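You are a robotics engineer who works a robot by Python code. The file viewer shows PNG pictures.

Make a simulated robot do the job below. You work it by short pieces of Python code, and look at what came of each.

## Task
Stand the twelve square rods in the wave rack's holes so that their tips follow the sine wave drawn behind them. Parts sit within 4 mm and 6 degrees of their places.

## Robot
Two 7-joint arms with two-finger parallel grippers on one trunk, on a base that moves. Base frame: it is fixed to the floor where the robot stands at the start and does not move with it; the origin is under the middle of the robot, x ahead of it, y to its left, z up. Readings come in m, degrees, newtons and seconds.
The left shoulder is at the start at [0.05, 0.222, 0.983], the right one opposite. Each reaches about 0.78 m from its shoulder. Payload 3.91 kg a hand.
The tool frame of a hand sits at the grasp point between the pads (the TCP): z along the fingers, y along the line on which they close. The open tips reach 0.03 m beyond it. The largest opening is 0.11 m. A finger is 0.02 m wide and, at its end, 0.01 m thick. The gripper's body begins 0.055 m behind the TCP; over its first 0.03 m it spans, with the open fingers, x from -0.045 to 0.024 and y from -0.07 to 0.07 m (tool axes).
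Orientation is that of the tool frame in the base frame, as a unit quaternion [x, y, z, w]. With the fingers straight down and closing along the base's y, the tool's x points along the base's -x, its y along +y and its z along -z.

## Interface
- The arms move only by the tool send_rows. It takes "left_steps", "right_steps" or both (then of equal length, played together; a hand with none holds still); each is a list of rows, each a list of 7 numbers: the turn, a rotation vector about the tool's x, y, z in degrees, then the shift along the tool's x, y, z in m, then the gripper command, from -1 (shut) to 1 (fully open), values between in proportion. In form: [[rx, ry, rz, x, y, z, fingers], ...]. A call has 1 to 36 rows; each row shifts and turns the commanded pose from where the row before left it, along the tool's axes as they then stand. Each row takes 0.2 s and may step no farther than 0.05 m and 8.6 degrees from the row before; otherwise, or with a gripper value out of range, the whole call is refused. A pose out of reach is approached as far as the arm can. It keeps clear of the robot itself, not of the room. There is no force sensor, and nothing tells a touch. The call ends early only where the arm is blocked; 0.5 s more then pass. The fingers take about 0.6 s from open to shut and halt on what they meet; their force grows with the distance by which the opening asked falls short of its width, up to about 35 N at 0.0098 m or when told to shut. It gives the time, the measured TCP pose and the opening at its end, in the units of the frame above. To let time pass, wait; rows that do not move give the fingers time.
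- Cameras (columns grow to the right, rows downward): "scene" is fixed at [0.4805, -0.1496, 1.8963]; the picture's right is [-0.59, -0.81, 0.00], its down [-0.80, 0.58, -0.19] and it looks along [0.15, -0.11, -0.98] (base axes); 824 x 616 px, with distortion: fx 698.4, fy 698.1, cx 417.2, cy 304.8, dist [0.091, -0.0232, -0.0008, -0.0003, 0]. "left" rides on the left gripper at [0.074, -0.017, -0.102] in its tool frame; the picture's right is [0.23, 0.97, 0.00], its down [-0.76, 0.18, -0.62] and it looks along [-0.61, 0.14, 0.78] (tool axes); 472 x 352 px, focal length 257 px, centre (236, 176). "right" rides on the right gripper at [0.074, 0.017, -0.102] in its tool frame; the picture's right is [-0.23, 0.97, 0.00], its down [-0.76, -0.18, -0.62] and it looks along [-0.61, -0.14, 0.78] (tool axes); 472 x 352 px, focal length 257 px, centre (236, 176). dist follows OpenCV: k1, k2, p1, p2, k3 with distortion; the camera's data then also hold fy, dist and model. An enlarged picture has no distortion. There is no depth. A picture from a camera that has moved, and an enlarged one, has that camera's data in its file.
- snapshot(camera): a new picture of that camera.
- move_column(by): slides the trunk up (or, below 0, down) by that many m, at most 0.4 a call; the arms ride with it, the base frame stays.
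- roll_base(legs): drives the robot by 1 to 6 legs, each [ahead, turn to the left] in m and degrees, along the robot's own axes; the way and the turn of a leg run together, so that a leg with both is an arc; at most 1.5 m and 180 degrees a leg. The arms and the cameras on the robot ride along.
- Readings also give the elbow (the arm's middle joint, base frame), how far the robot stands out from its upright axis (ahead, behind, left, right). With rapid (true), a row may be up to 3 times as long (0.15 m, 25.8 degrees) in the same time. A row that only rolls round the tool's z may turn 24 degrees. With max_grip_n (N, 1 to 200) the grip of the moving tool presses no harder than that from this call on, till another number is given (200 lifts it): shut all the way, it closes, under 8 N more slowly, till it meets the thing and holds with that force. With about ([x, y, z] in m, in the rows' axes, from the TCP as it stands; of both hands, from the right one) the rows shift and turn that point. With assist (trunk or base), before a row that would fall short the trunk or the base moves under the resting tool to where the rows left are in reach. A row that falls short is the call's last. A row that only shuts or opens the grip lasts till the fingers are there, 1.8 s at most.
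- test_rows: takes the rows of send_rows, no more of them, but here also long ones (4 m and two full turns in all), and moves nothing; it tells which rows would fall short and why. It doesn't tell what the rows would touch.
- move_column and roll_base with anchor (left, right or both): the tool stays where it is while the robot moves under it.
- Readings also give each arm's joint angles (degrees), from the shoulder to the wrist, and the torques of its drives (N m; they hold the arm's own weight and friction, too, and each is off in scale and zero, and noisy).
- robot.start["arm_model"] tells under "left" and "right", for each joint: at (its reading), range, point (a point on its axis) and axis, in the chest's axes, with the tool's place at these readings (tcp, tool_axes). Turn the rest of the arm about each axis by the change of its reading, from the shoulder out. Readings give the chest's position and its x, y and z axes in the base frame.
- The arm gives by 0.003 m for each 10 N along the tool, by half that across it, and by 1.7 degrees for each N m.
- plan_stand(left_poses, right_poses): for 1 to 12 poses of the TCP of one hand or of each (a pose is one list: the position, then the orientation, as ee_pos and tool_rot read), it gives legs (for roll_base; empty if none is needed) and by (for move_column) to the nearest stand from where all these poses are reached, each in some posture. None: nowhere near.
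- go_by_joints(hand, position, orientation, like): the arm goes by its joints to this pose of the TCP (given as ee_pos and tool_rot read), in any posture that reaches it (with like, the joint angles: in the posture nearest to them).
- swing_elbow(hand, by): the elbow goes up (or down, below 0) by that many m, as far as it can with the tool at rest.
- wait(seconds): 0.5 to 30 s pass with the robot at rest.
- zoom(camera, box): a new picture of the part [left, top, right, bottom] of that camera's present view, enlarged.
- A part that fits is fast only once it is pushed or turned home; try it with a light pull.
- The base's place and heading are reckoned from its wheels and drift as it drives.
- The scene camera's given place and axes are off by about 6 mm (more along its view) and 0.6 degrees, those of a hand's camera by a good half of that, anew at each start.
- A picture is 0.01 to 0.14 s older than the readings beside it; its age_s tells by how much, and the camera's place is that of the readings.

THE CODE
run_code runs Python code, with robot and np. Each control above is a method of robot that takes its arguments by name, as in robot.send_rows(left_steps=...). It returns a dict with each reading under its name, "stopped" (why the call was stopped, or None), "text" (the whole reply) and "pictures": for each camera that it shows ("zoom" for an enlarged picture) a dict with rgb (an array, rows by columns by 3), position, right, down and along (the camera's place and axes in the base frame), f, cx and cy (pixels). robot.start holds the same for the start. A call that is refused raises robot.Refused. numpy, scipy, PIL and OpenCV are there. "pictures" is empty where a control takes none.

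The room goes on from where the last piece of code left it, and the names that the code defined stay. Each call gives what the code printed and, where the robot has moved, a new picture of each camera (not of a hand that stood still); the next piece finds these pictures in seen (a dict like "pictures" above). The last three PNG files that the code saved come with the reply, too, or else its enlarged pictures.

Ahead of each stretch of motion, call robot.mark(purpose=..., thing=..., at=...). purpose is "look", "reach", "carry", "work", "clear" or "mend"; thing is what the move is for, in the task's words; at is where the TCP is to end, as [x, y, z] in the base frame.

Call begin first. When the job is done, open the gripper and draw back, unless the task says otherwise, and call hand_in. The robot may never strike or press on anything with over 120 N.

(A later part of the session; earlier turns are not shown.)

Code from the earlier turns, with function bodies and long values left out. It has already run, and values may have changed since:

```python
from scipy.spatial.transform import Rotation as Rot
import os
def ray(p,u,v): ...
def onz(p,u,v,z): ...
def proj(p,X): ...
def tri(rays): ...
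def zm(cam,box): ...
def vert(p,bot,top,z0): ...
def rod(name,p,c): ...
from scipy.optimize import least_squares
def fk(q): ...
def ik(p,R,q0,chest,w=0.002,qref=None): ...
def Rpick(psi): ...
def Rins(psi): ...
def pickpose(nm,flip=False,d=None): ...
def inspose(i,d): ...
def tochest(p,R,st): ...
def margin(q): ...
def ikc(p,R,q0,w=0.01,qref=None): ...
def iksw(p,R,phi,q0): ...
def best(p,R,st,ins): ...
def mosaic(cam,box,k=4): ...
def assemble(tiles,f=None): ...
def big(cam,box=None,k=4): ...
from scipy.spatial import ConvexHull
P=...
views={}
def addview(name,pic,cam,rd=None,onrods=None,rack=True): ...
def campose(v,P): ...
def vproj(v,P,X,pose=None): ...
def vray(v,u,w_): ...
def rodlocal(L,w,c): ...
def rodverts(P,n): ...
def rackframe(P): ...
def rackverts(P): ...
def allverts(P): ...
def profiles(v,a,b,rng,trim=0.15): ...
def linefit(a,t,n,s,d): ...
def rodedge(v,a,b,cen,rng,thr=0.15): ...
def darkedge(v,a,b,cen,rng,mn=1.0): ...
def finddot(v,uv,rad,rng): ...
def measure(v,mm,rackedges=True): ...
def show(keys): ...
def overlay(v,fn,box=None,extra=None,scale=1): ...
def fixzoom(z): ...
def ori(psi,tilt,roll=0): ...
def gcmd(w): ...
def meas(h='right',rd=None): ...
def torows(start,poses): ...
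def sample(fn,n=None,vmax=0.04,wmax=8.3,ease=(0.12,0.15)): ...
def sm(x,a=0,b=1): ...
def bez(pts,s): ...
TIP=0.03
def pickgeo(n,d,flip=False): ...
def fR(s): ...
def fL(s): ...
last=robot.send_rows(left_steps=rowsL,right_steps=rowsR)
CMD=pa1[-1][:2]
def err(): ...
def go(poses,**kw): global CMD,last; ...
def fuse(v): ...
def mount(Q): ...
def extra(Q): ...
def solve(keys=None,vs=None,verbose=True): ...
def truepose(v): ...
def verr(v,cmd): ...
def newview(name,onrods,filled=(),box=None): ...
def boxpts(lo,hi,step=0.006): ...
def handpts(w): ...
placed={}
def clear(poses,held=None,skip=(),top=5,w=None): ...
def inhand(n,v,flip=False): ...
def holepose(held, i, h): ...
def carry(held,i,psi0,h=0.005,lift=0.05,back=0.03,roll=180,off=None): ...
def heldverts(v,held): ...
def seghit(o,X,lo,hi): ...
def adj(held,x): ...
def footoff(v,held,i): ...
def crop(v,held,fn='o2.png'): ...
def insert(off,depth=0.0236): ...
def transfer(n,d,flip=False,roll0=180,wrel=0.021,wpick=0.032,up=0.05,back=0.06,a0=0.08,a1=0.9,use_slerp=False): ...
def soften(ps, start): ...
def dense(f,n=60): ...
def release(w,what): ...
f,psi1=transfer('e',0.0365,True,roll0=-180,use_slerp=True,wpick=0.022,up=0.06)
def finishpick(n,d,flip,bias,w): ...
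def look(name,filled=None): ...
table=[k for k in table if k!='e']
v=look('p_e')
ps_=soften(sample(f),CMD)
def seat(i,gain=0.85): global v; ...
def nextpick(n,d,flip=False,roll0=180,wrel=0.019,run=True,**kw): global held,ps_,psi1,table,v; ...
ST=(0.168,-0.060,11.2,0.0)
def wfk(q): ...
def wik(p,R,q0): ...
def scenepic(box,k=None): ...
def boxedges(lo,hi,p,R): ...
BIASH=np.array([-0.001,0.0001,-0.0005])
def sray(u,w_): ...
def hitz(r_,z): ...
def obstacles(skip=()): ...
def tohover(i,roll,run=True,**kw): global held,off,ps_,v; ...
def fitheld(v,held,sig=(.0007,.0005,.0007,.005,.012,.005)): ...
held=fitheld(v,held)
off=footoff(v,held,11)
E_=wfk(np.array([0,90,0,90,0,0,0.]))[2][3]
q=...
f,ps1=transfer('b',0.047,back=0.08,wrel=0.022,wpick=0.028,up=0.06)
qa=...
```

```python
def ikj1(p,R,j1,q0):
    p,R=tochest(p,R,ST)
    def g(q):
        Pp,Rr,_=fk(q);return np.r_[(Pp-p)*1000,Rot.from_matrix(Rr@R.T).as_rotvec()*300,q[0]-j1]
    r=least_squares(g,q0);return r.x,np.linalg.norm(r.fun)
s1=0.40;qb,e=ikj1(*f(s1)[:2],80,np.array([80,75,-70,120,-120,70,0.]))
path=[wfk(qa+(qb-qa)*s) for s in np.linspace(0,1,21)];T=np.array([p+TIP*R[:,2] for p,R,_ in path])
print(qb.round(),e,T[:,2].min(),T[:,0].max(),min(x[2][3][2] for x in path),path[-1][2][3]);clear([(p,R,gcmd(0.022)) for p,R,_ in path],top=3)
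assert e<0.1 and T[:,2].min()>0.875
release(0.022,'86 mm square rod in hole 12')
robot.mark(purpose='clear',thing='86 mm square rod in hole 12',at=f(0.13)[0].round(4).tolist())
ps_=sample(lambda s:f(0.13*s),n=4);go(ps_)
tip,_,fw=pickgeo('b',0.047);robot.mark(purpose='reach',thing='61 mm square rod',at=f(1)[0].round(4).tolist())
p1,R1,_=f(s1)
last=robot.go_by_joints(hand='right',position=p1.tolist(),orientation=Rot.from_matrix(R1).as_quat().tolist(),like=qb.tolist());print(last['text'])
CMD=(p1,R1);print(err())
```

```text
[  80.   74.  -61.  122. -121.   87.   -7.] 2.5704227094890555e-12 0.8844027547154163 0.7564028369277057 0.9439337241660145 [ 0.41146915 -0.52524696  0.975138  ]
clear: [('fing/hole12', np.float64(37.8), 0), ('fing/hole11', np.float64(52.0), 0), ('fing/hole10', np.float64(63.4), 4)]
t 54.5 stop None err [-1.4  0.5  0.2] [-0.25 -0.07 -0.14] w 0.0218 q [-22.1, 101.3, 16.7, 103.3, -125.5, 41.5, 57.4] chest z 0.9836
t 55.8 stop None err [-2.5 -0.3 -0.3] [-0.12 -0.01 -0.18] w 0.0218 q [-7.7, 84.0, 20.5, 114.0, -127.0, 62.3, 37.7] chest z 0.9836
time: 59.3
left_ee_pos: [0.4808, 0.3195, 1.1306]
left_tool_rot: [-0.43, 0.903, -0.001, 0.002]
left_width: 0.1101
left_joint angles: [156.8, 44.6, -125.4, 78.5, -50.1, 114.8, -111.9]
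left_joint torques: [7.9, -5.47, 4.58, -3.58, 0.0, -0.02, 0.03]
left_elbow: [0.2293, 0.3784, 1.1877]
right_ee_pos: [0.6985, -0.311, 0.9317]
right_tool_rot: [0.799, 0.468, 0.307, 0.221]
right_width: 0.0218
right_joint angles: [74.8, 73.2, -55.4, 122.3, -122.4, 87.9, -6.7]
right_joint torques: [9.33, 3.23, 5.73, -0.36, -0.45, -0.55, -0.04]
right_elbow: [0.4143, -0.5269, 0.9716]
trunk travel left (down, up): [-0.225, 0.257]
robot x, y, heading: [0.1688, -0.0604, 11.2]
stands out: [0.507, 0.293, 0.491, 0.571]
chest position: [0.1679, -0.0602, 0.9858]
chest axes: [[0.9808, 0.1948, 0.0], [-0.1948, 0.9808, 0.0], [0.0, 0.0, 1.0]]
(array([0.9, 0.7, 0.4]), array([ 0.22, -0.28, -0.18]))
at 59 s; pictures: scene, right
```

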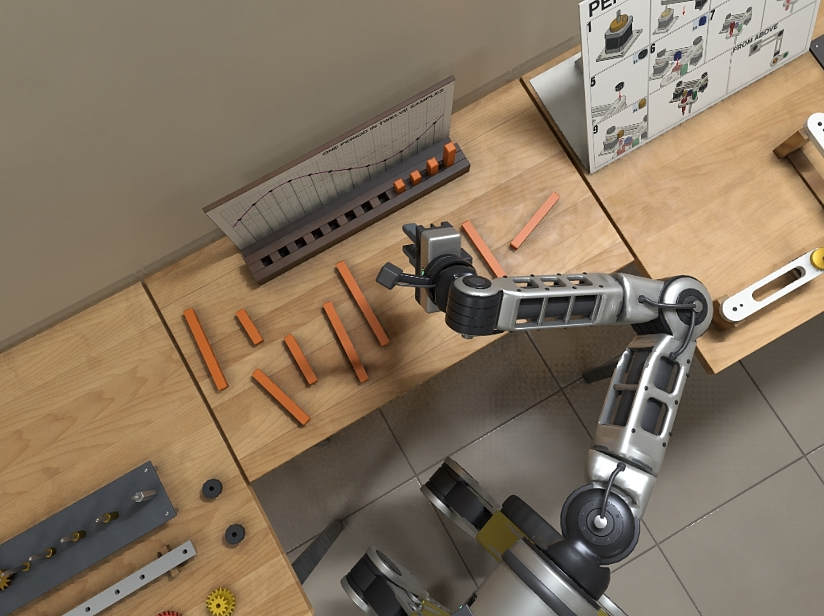

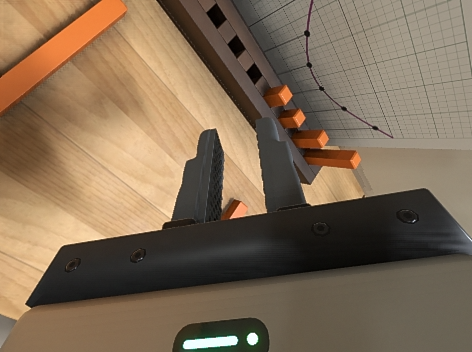

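```python
v=look('m1');e_=verr(v,CMD)[0]/1000
BIAS=np.array([0.5*e_[0]-0.0002,0.5*e_[1],0.5*e_[2]-0.0002]);print(BIAS)
tip,psi1,fw=pickgeo('b',0.047);R1=ori(psi1,35);pend=tip-BIAS-TIP*R1[:,2];dp=pend-f(1)[0]
def g(s):
    p,R,gr=f(s1+(1-s1)*s);return p+dp*s,R,gr
ps_=soften(sample(g),CMD);clear(dense(g),top=5)
if go(ps_+[(ps_[-1][0],ps_[-1][1],-1)]):
    table=[k for k in table if k!='b']
    v=look('p_b');held=inhand('b',v);h2=fitheld(v,held);crop(v,h2)
```

```text
fit [('m1', 15, 4, 0.26)]
seen pose error [ 0.46  0.34 -1.03] [ 0.17 -0.16 -0.24]
[ 3.00e-05  1.70e-04 -7.15e-04]
clear: [('fing/table', np.float64(3.2), 59), ('fing/rod_b', np.float64(6.7), 55), ('fing/rod_d', np.float64(13.2), 59), ('fing/rod_c', np.float64(22.4), 59), ('cam/rod_c', np.float64(32.9), 59)]
t 64.0 stop None err [-1.1  0.4 -0.3] [ 0.01 -0.06  0.16] w 0.0133 q [87.6, 23.1, -86.7, 90.9, -126.8, 87.7, -97.5] chest z 0.9878
fit [('p_b', 20, 0, 0.34)]
seen pose error [-1.83  0.75 -1.18] [ 0.03 -0.01  0.15]
in hand: centre [-14.61  -0.57  41.14] axis [ 0.819   0.0026 -0.5737] pitch 35.01 tip height 0.0077
held edges [(15, 14), (5, 4), (4, 12)] res [ 0.8 -0.9 -0.  -0.1 -0.1  0. ] adj mm [-0.12  0.13  0.  ] deg [-0.09  0.34  0.03]
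at 64 s; pictures: scene, right, o2.png
```

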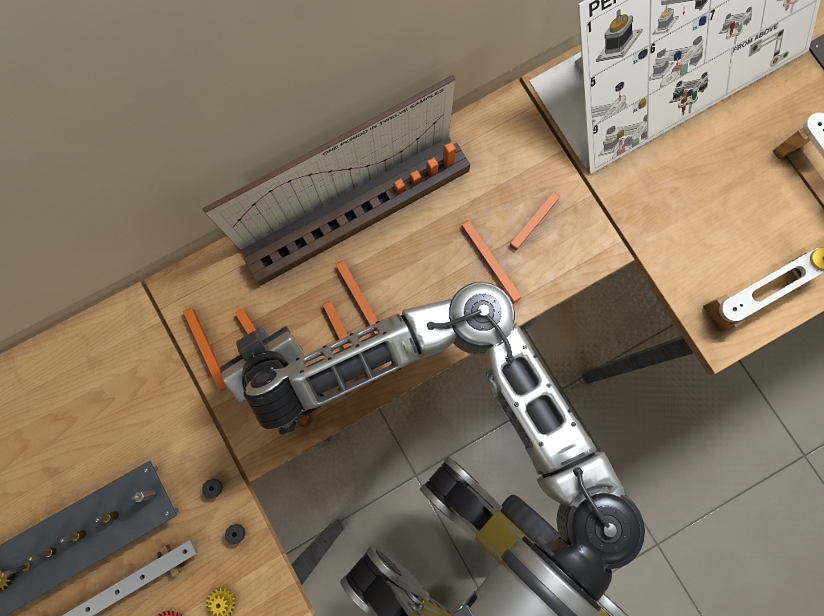

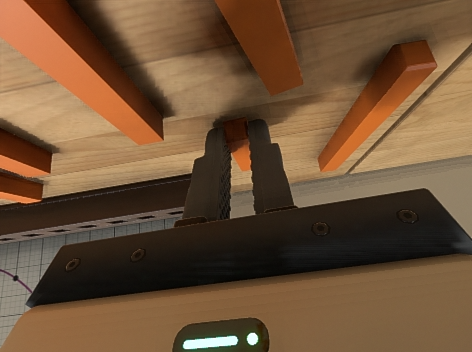

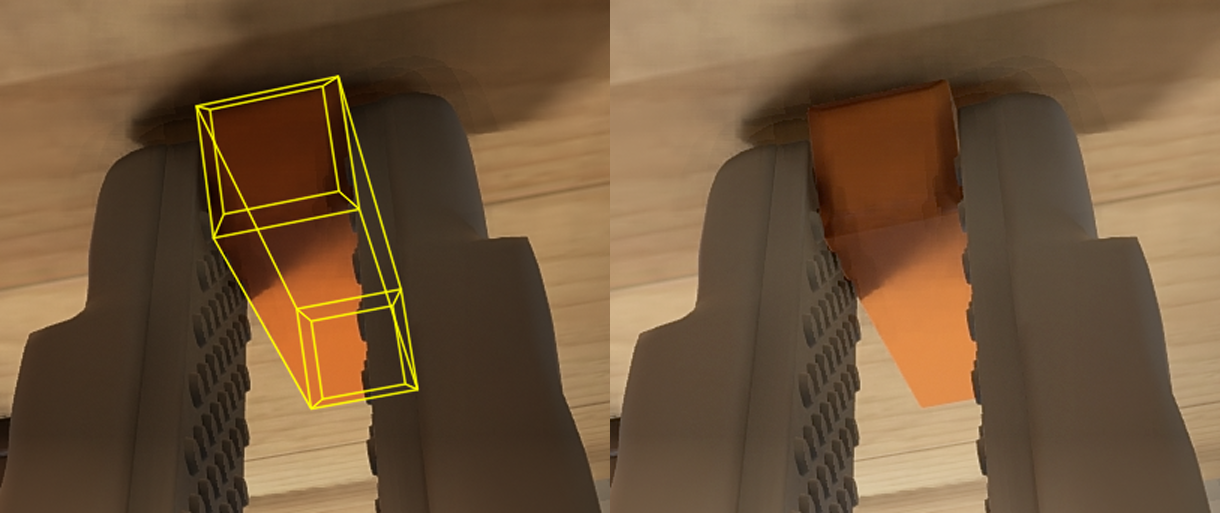

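```python
BIASH=np.array([-0.001,0.0005,-0.0009]);BIAS=np.array([-0.0012,0.0005,-0.001])
tohover(7,180,back=0.04)
```

```text
clear: [('held/rack', np.float64(5.9), 75), ('held/hole9', np.float64(15.5), 75), ('fing/hole9', np.float64(25.4), 75), ('held/table', np.float64(25.5), 0), ('fing/table', np.float64(27.4), 0), ('fing/rod_d', np.float64(29.9), 0)]
clear: [('held/hole9', np.float64(16.9), 63), ('held/rack', np.float64(21.4), 63), ('fing/rod_d', np.float64(35.1), 0)]
t 69.5 stop None err [ 0.  -0.3 -0.2] [-0.16 -0.24 -0.08] w 0.0132 q [58.3, 64.7, -46.2, 107.4, -142.5, 73.4, 53.7] chest z 0.9878
fit [('h_b', 20, 7, 0.27)]
seen pose error [ 0.53  0.38 -0.28] [-0.09 -0.2   0.03]
foot (ahead,right,up) mm [1.77 0.   5.71] lean about (n,t,z) [-0.07  0.21  0.03]
held edges [(15, 14), (5, 4), (4, 12), (12, 15)] res [-0.1 -0.  -0.3  0.2 -0.2  0.2  0.  -0.1] adj mm [-0.15  0.11 -0.06] deg [ 0.    0.4  -0.02]
foot (ahead,right,up) mm [1.92 0.13 5.56] lean about (n,t,z) [-0.09  0.61  0.04]
at 70 s; pictures: scene, right, o2.png
```

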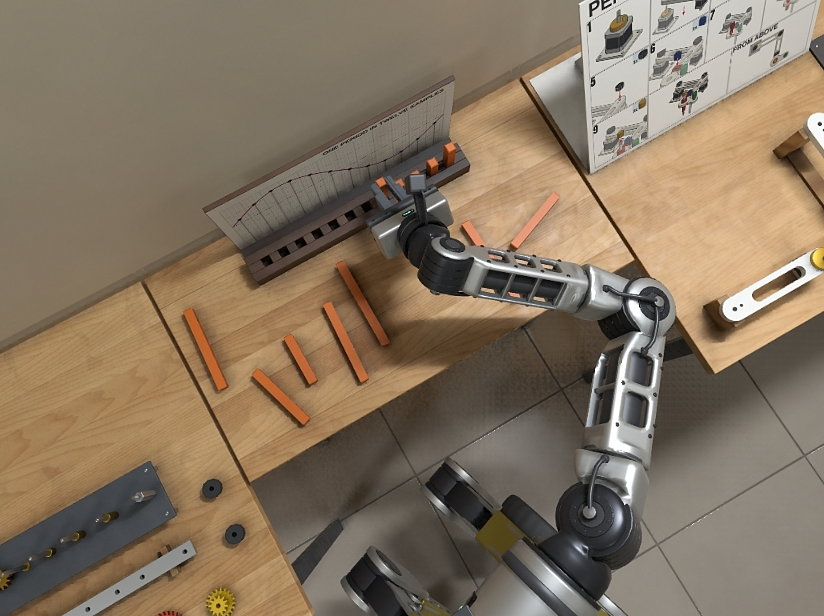

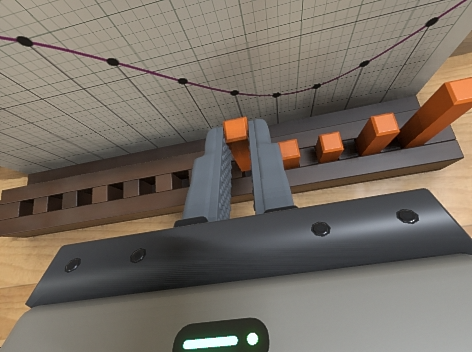

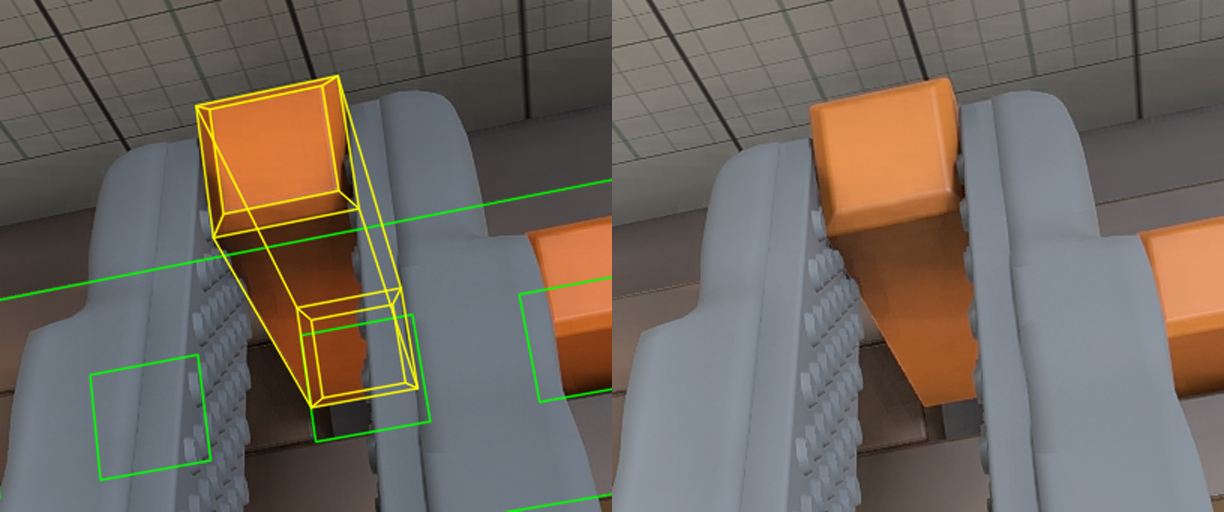

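```python
seat(7,0.85);placed[7]='b'
nextpick('d',0.066,run=False,wpick=0.028,wrel=0.02)
```

```text
t 71.0 stop None err [0.2 0.9 0.1] [-0.16 -0.24 -0.08] w 0.0132 q [54.3, 65.4, -47.2, 108.1, -145.6, 70.1, 56.6] chest z 0.9878
fit [('s_b', 18, 5, 0.28)]
seen pose error [ 0.11  0.25 -0.2 ] [-0.18 -0.2   0.06]
held edges [(15, 14), (4, 12), (12, 15)] res [ 0.1 -0.  -1.4  1.5 -0.  -0.1] adj mm [0.04 0.01 0.04] deg [-0.02  0.12 -0.06]
foot (ahead,right,up) mm [  0.     0.32 -23.47] lean about (n,t,z) [-0.23  0.74  0.04]
[11.53, 6.8, 6.01, 0.86, -0.58, -0.53, 0.03]
clear: [('fing/hole8', np.float64(2.6), 0), ('fing/hole9', np.float64(2.6), 0), ('fing/table', np.float64(3.5), 59), ('fing/rod_d', np.float64(6.5), 56), ('fing/rod_c', np.float64(17.3), 59), ('fing/rack', np.float64(17.4), 0), ('fing/hole10', np.float64(32.6), 0)]
26 psi -6.2 every row is in reach
at 71 s; pictures: scene, right, o2.png
```

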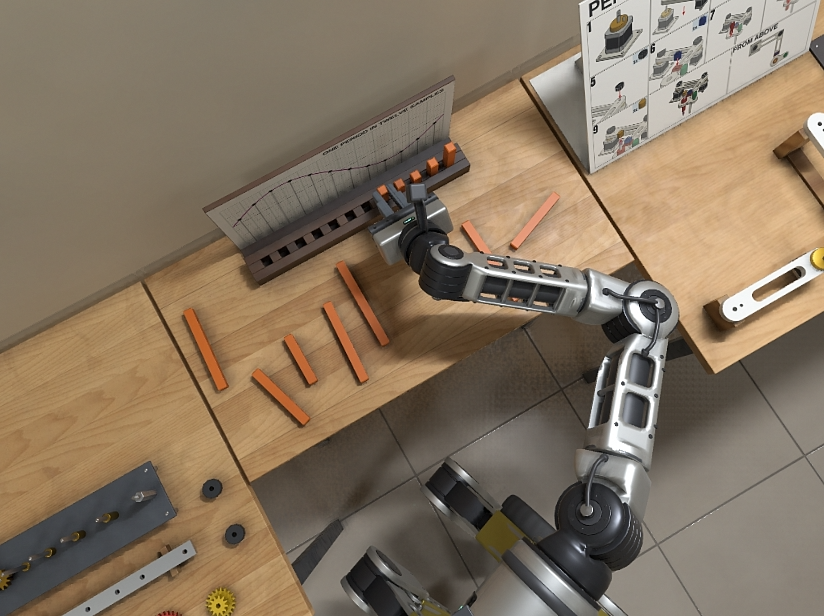

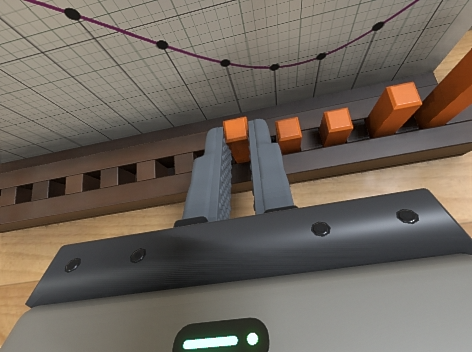

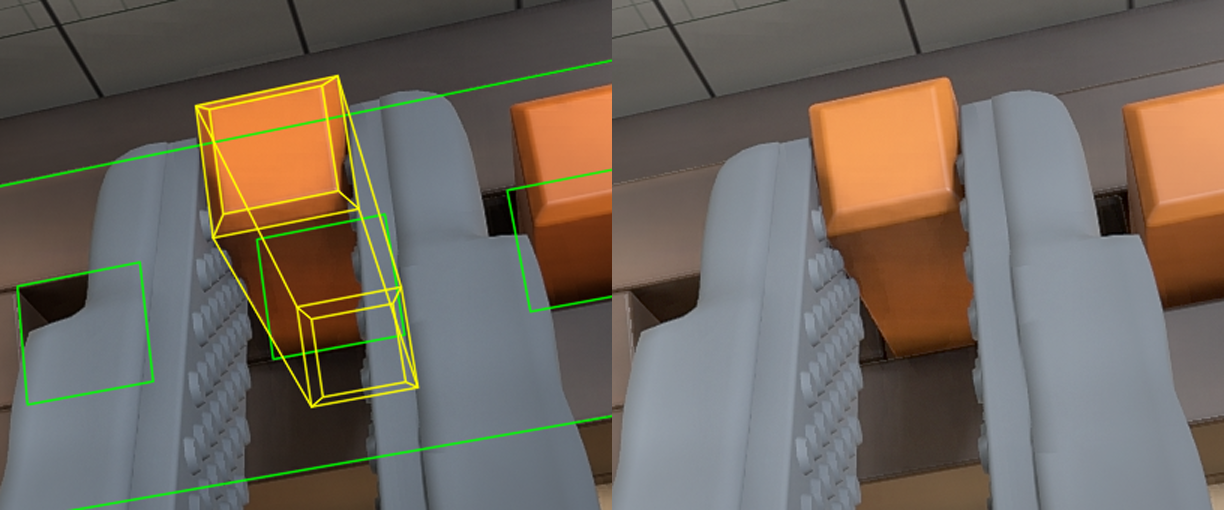

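```python
BIASH=np.array([0.0,0.0004,-0.0003])
nextpick('d',0.066,wpick=0.028,wrel=0.02)
if held['n']=='d' and 0.0122<last['right_width']<0.0142:
    os.replace('o2.png','o1.png');tohover(6,180,back=0.04)
```

```text
clear: [('fing/hole8', np.float64(2.6), 0), ('fing/hole9', np.float64(2.6), 0), ('fing/table', np.float64(3.5), 59), ('fing/rod_d', np.float64(6.5), 56), ('fing/rod_c', np.float64(17.3), 59), ('fing/rack', np.float64(17.4), 0), ('fing/hole10', np.float64(32.6), 0)]
26 psi -6.2 every row is in reach
t 71.6 stop None err [-0.3  1.1  0. ] [-0.16 -0.14 -0.09] w 0.0199 q [54.2, 65.4, -47.2, 108.2, -145.7, 70.2, 56.7] chest z 0.9878
t 78.3 stop None err [-0.2 -1.  -0.8] [0.02 0.16 0.1 ] w 0.0131 q [89.0, 31.1, -89.7, 115.8, -125.2, 97.0, -80.3] chest z 0.9918
fit [('p_d', 18, 0, 0.6)]
seen pose error [-0.4  -1.19 -1.32] [0.   0.15 0.29]
in hand: centre [-17.76   1.4   43.38] axis [ 0.8207  0.005  -0.5714] pitch 34.85 tip height 0.0078
held edges [(15, 14), (5, 4), (4, 12), (12, 15)] res [-4.4  4.9  0.2 -0.1 -0.4  0.1  0.   0. ] adj mm [0.04 0.18 0.05] deg [ 0.11 -0.02 -0.25]
clear: [('held/rack', np.float64(5.3), 75), ('held/hole8', np.float64(14.4), 65), ('fing/hole8', np.float64(26.8), 75), ('held/table', np.float64(29.1), 0), ('fing/table', np.float64(31.2), 0), ('fing/rod_c', np.float64(35.3), 0)]
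clear: [('held/hole8', np.float64(14.4), 63), ('held/rack', np.float64(20.9), 63), ('held/table', np.float64(41.0), 0)]
t 83.8 stop None err [-1.2  0.5 -1.3] [ 0.01 -0.13 -0.14] w 0.013 q [76.1, 64.0, -66.3, 107.2, -140.3, 73.5, 61.5] chest z 0.9896
fit [('h_d', 14, 6, 0.24)]
seen pose error [ 0.28 -0.36 -2.06] [-0.05 -0.18 -0.02]
foot (ahead,right,up) mm [0.63 0.77 3.32] lean about (n,t,z) [-0.03  0.19 -0.02]
held edges [(15, 14), (14, 6), (5, 4), (4, 12), (12, 15)] res [-0.  -0.1  0.3 -1.6  0.2 -0.1  0.1 -0.8  0.2 -0.5] adj mm [-0.63  0.02 -0.12] deg [ 0.05  0.18 -0.16]
foot (ahead,right,up) mm [0.65 0.91 2.69] lean about (n,t,z) [-0.19  0.37  0.03]
at 84 s; pictures: scene, right, o1.png, o2.png
```

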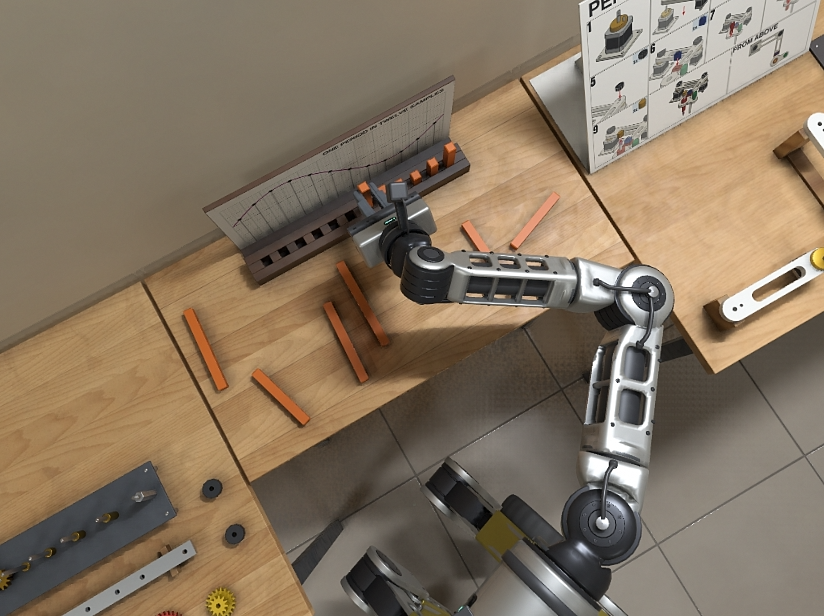

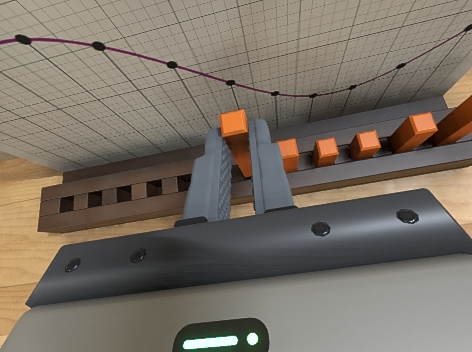

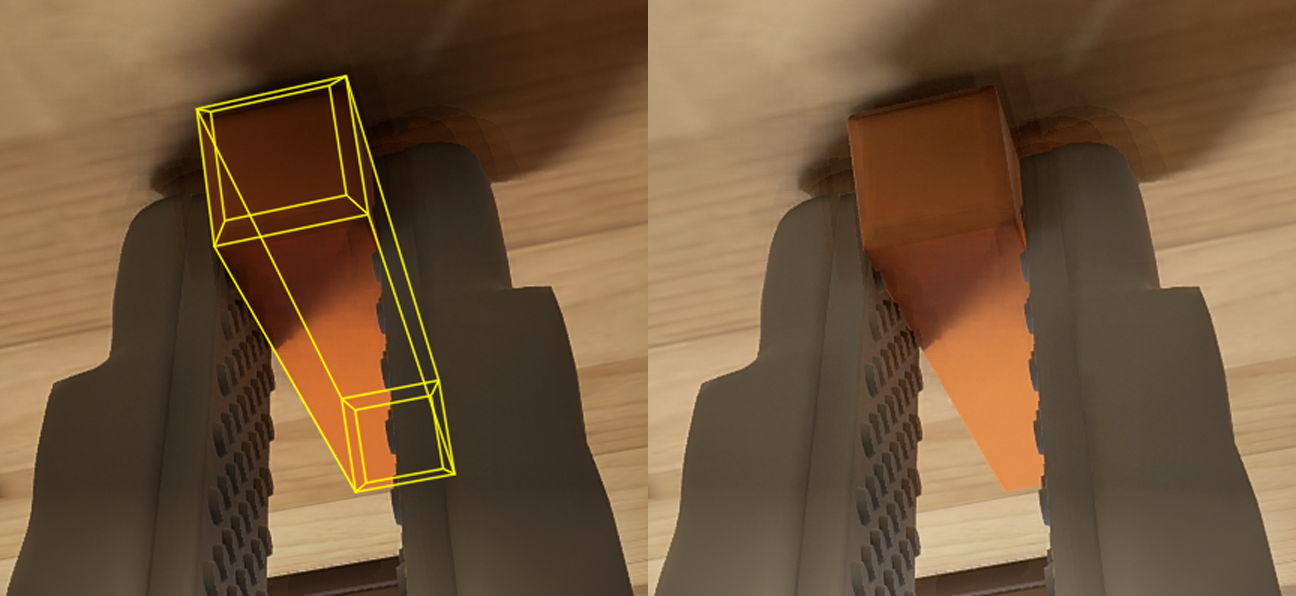

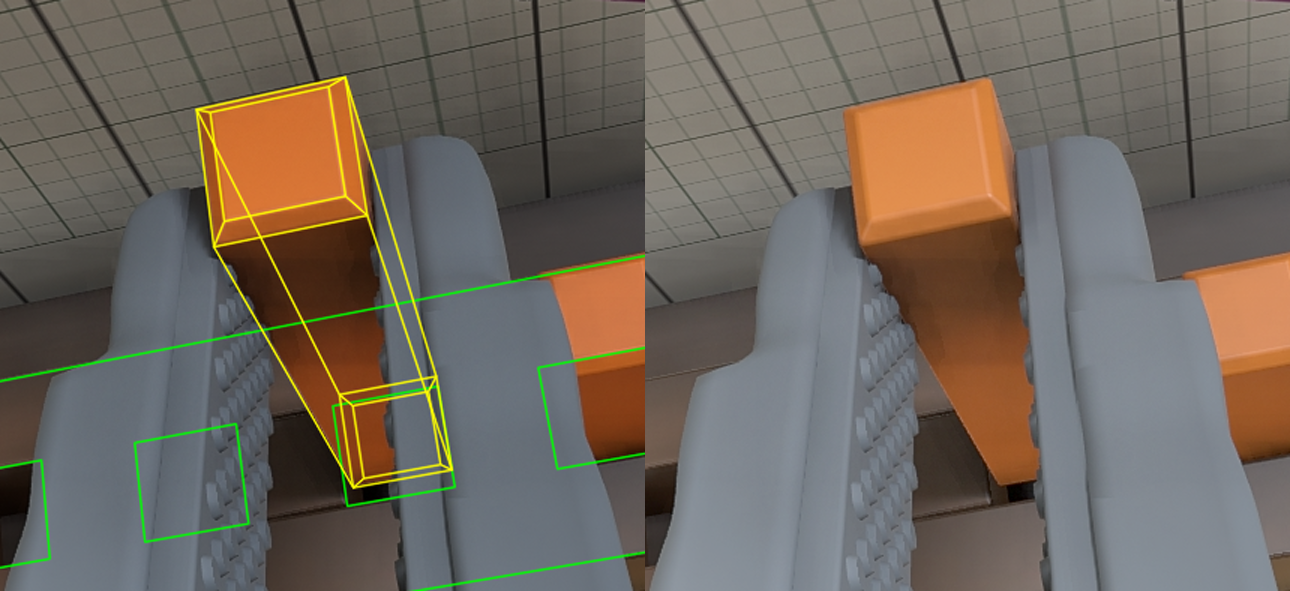

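```python
seat(6,0.8);placed[6]='d'
BIAS=np.array([-0.0008,-0.0002,-0.0012]);BIASH=np.array([0.0,0.0,-0.001])
nextpick('c',0.075,run=False,wpick=0.028,wrel=0.019)
nextpick('k',0.075,run=False,wpick=0.028,wrel=0.019)
nextpick('k',0.075,True,roll0=-180,run=False,wpick=0.028,wrel=0.019,use_slerp=True)
```

```text
t 85.1 stop None err [-0.3 -1.5 -1.5] [-0.15 -0.23 -0.09] w 0.013 q [72.9, 64.3, -67.3, 107.8, -143.4, 71.3, 64.1] chest z 0.9896
fit [('s_d', 16, 5, 0.29)]
seen pose error [-0.1  -0.21 -1.93] [-0.08 -0.12 -0.06]
held edges [(15, 14), (14, 6), (4, 12), (12, 15)] res [ 0.1  0.   0.6 -1.5 -0.5  0.4  0.  -0.5] adj mm [-0.2  -0.03  0.17] deg [ 0.    0.08 -0.03]
foot (ahead,right,up) mm [ -0.12   0.14 -23.69] lean about (n,t,z) [-0.25  0.39 -0.  ]
[12.48, 3.59, 6.2, 0.39, -0.65, -0.44, 0.03]
clear: [('fing/hole7', np.float64(2.2), 2), ('fing/table', np.float64(3.7), 59), ('fing/hole8', np.float64(3.7), 0), ('fing/rod_c', np.float64(6.9), 59), ('fing/rack', np.float64(35.9), 0), ('fing/hole9', np.float64(36.6), 0), ('fing/board', np.float64(40.6), 0)]
27 psi 10.4 every row is in reach
clear: [('fing/hole7', np.float64(2.3), 0), ('fing/table', np.float64(3.7), 59), ('fing/hole8', np.float64(3.7), 0), ('fing/rod_k', np.float64(6.1), 57), ('fing/rack', np.float64(35.9), 0), ('fing/hole9', np.float64(36.6), 0), ('fing/rod_j', np.float64(38.2), 59)]
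21 psi -76.1 every row is in reach
clear: [('wrist/poster', np.float64(-59.7), 55), ('cam/poster', np.float64(-56.0), 48), ('body/poster', np.float64(-1.3), 52), ('fing/hole7', np.float64(2.3), 0), ('fing/table', np.float64(3.7), 59), ('fing/hole8', np.float64(3.7), 0), ('fing/rod_k', np.float64(6.1), 57)]
17 psi 103.9 every row is in reach
at 85 s; pictures: scene, right, o2.png
```

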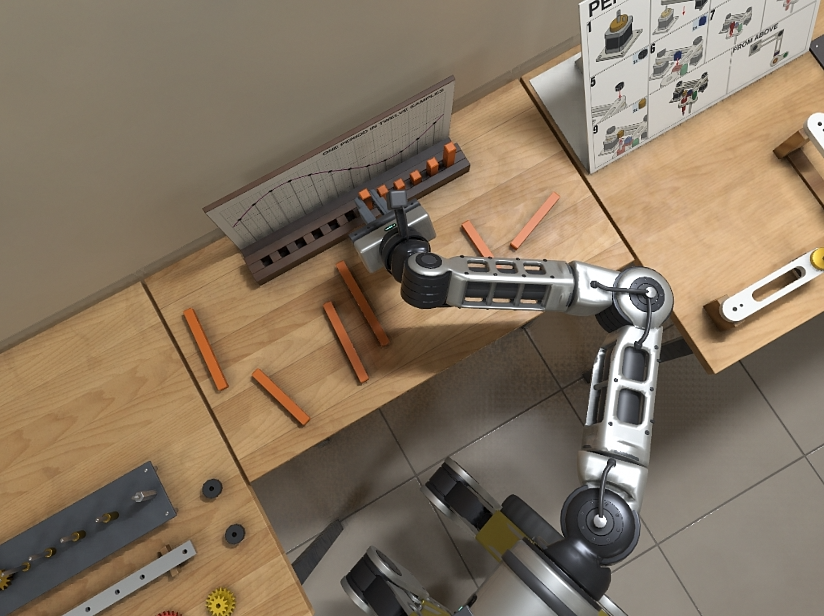

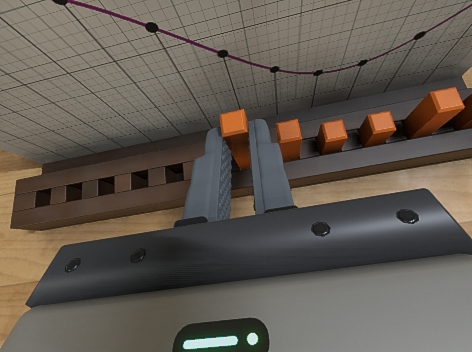

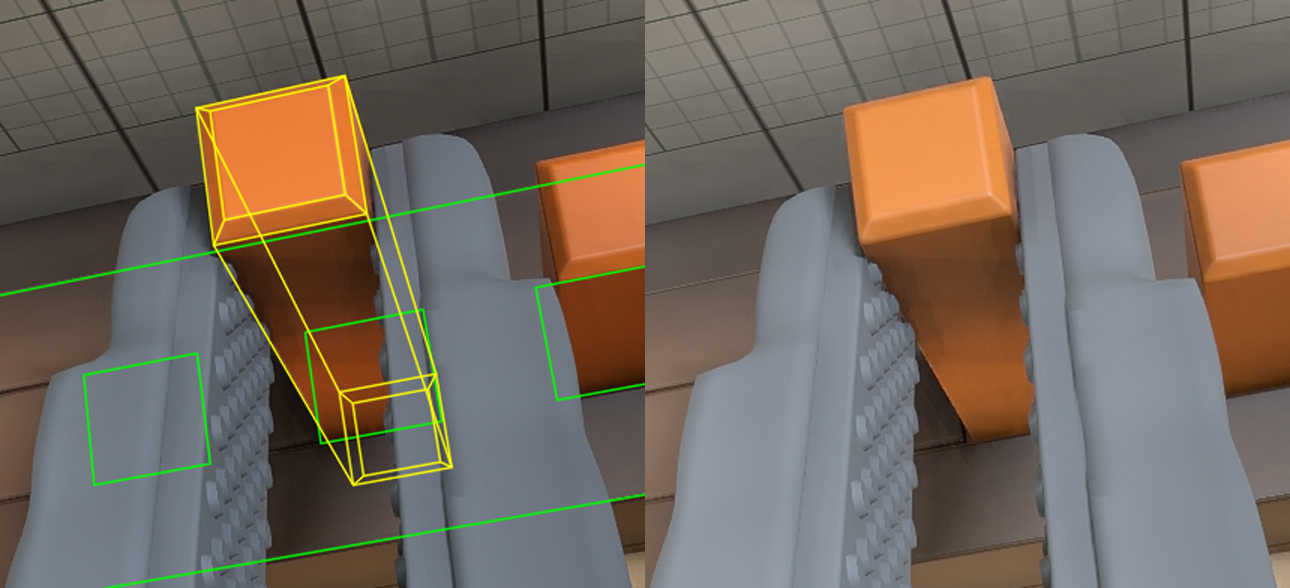

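```python
nextpick('k',0.072,wpick=0.028,wrel=0.021)
if held['n']=='k' and 0.0122<last['right_width']<0.0142:
    os.replace('o2.png','o1.png');tohover(5,180,back=0.045,h=0.006)
```

```text
clear: [('fing/hole8', np.float64(2.7), 0), ('fing/hole7', np.float64(3.3), 0), ('fing/table', np.float64(3.7), 59), ('fing/rod_k', np.float64(6.1), 57), ('fing/hole9', np.float64(35.6), 0), ('fing/rack', np.float64(35.9), 0), ('fing/board', np.float64(40.6), 0)]
21 psi -76.1 every row is in reach
t 85.7 stop None err [-0.3 -1.7 -1.5] [-0.15 -0.23 -0.09] w 0.0209 q [72.9, 64.3, -67.3, 107.8, -143.3, 71.3, 64.1] chest z 0.9896
t 91.5 stop None err [ 0.1 -0.3 -1. ] [-0.15 -0.15  0.24] w 0.0133 q [81.6, 82.2, -80.0, 111.0, -123.1, 106.1, -69.4] chest z 0.9841
fit [('p_k', 2, 0, 0.08)]
seen pose error [ 0.75 -0.16 -1.39] [-0.14 -0.18  0.17]
in hand: centre [-11.27  -1.67  39.24] axis [ 0.8173  0.003  -0.5762] pitch 35.18 tip height 0.0081
held edges [(15, 14), (5, 4), (4, 12), (4, 12), (12, 15)] res [-0.1 -0.   0.5 -0.6  0.2  0.  -0.  -0.2  0.1  0. ] adj mm [-0.17 -0.08  0.  ] deg [-0.02  0.11  0.28]
clear: [('held/hole7', np.float64(6.8), 64), ('held/rack', np.float64(7.0), 75), ('fing/hole7', np.float64(11.5), 75), ('held/hole8', np.float64(25.4), 59), ('held/table', np.float64(30.7), 0), ('fing/table', np.float64(33.2), 0)]
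clear: [('held/hole7', np.float64(6.8), 62), ('held/rack', np.float64(22.6), 63), ('held/hole8', np.float64(25.4), 57)]
not run every row is in reach
at 92 s; pictures: scene, right, o1.png
```

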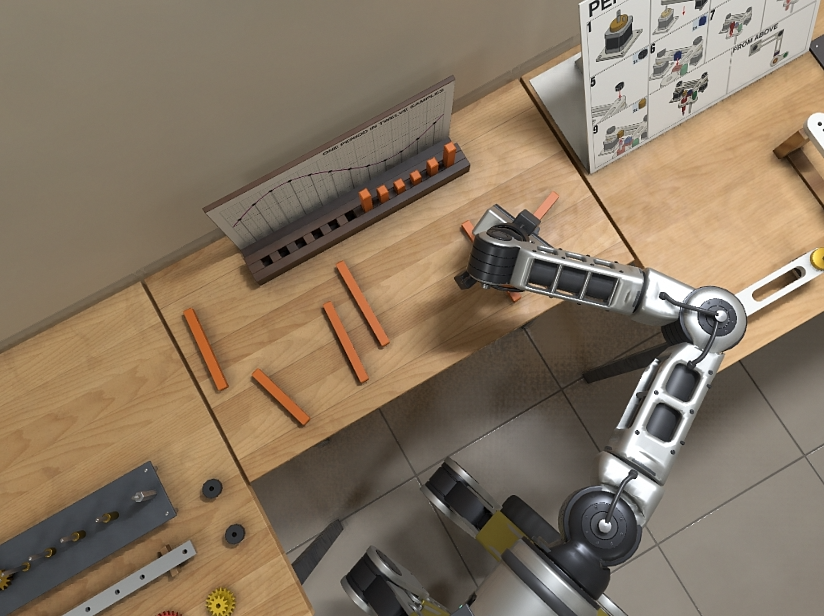

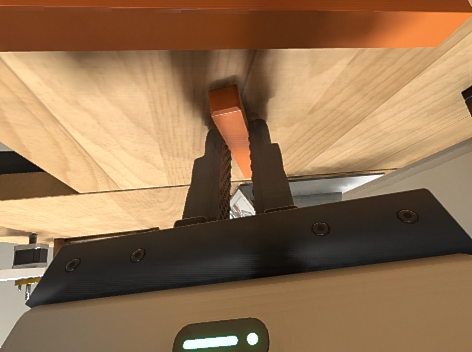

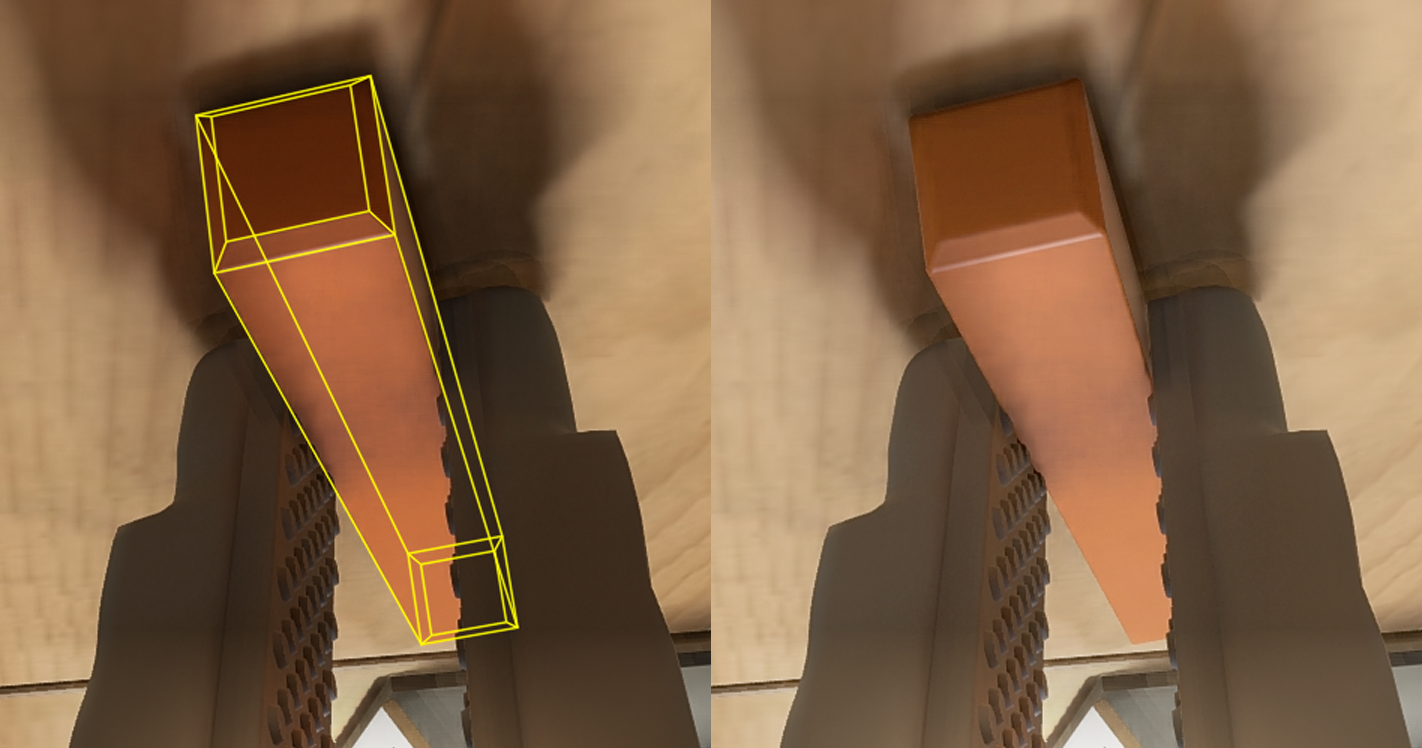

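```python
def carry(held,i,psi0,h=0.006,lift=0.05,back=0.04,roll=180,off=None,a1=0.86):
    p1,R1=holepose(held,i,h);p1=p1-(BIAS if off is None else off);o,n,t=rackframe(P);psi1=np.degrees(P['rack'][2])
    p0,R0=CMD;t0=p0+TIP*R0[:,2];t1=p1+TIP*R1[:,2]
    E0=Rot.from_matrix(ori(psi0,35).T@R0).as_rotvec();E1=Rot.from_matrix(ori(psi1,55,roll).T@R1).as_rotvec()
    zt=max(t1[2]+0.025,t0[2]+lift)
    C=[t0,[t0[0],t0[1],(zt+t0[2])/2+0.015],[t0[0],t0[1],zt+.01],[*(t1-back*2.5*n)[:2],zt+.01],[*(t1-back*2*n)[:2],zt],[*(t1-back*n)[:2],zt],[*(t1-0.15*back*n)[:2],t1[2]+0.02],t1]
    def f(s):
        a=np.clip((s-0.04)/(a1-0.04),0,1);a=0.5*a+0.5*sm(a)
        R=ori(psi0+(psi1-psi0)*a,35+20*sm(a,0.3,1),roll*a)@Rot.from_rotvec((1-a)*E0+a*E1).as_matrix()
        return bez(C,s)-TIP*R[:,2],R,-1
    return f
tohover(5,180)
```

```text
clear: [('held/rack', np.float64(7.0), 75), ('fing/hole7', np.float64(11.5), 75), ('held/hole7', np.float64(13.2), 61), ('held/table', np.float64(27.1), 0), ('fing/table', np.float64(29.5), 0), ('held/rod_j', np.float64(35.1), 0)]
clear: [('held/hole7', np.float64(13.2), 59), ('held/rack', np.float64(20.4), 63), ('fing/hole7', np.float64(27.2), 63)]
t 95.9 stop None err [-0.4  0.9 -1.2] [-0.26  0.11  0.12] w 0.0132 q [84.8, 59.4, -73.5, 105.8, -138.2, 76.9, 64.2] chest z 0.9823
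fit [('h_k', 12, 10, 0.36)]
seen pose error [-0.89  1.11 -1.43] [-0.25  0.14  0.15]
foot (ahead,right,up) mm [-1.18 -0.65  5.52] lean about (n,t,z) [-0.26 -0.11  0.15]
held edges [(15, 14), (14, 6), (5, 4), (4, 12), (4, 12), (12, 15)] res [-0.1  0.  -0.5 -0.2  0.4 -0.4  0.5 -0.4 -0.4 -0.3 -0.2  0.2] adj mm [-0.76 -0.16  0.14] deg [ 0.18 -0.24  0.16]
foot (ahead,right,up) mm [-1.29 -0.97  4.76] lean about (n,t,z) [-0.1  -0.35  0.33]
at 96 s; pictures: scene, right, o2.png
```

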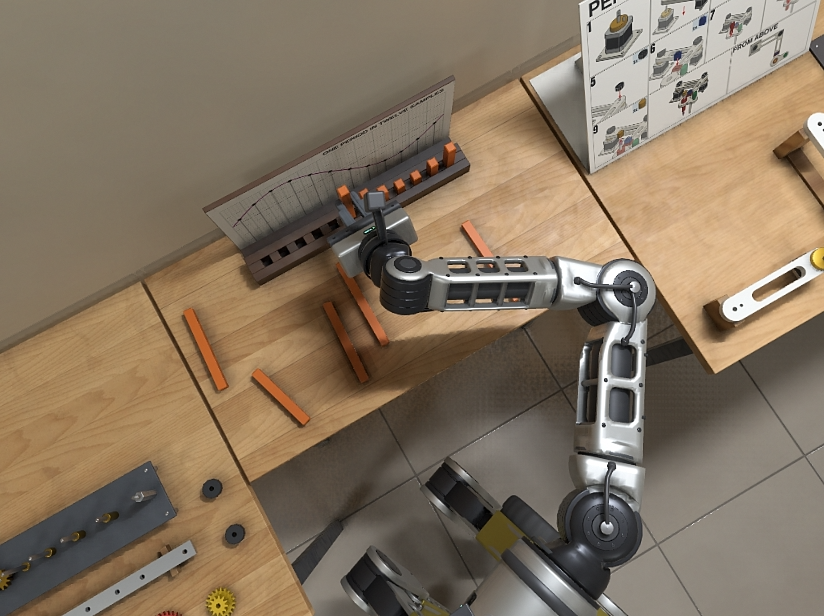

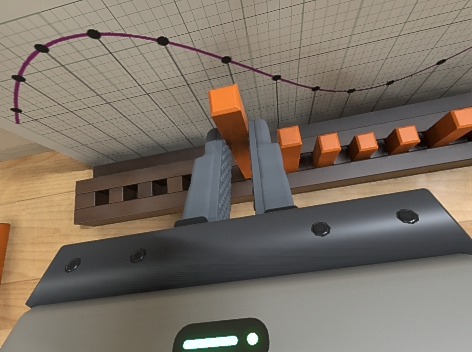

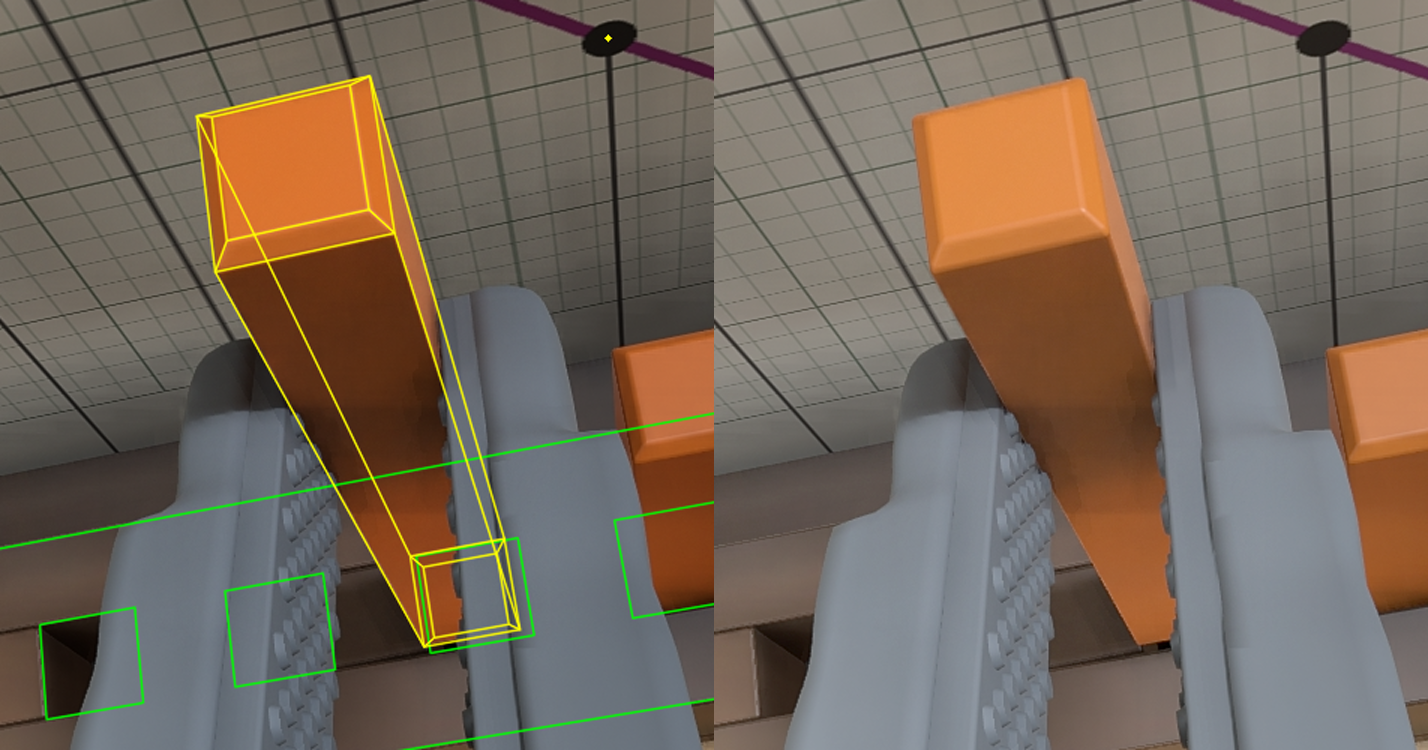

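```python
_rl=rodlocal
def rodlocal(L,w,c):return _rl(L,0.0138 if w in(0.0139,0.014) else w,c)
held=fitheld(v,inhand('k',views['p_k']));off=footoff(v,held,5)
seat(5,0.9);placed[5]='k'
nextpick('f',0.072,run=False,wpick=0.028,wrel=0.019)
```

```text
in hand: centre [-11.27  -1.67  39.24] axis [ 0.8173  0.003  -0.5762] pitch 35.18 tip height 0.0081
held edges [(15, 14), (14, 6), (5, 4), (4, 12), (4, 12), (12, 15)] res [-0.2  0.1 -0.3  0.   0.4 -0.4  0.5 -0.3 -0.3 -0.1 -0.2  0.2] adj mm [-0.37 -0.13 -0.07] deg [ 0.11 -0.2   0.18]
foot (ahead,right,up) mm [-1.46 -0.96  5.15] lean about (n,t,z) [-0.09 -0.32  0.26]
t 97.6 stop None err [-0.2  0.1  0.7] [ 0.21  0.09 -0.03] w 0.0132 q [81.0, 60.1, -74.5, 106.2, -141.5, 73.7, 66.8] chest z 0.9823
fit [('s_k', 12, 4, 0.28)]
seen pose error [-0.06  0.5  -1.86] [0.12 0.1  0.11]
held edges [(15, 14), (14, 6), (4, 12), (4, 12), (12, 15)] res [-0.  -0.   0.5 -0.5 -0.2  0.1 -0.  -0.1  0.3 -0. ] adj mm [ 0.17 -0.08  0.12] deg [-0.03 -0.03 -0.01]
foot (ahead,right,up) mm [  0.84  -0.23 -23.87] lean about (n,t,z) [ 0.28 -0.35  0.19]
[13.66, 1.36, 6.29, 0.2, -0.61, -0.27, -0.08]
clear: [('fing/hole6', np.float64(1.6), 0), ('fing/hole7', np.float64(2.6), 0), ('fing/table', np.float64(3.7), 59), ('fing/rod_f', np.float64(6.7), 59), ('fing/rod_g', np.float64(21.8), 59), ('fing/hole8', np.float64(33.0), 0), ('fing/board', np.float64(39.0), 0)]
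25 psi -9.7 every row is in reach
at 98 s; pictures: scene, right, o2.png
```

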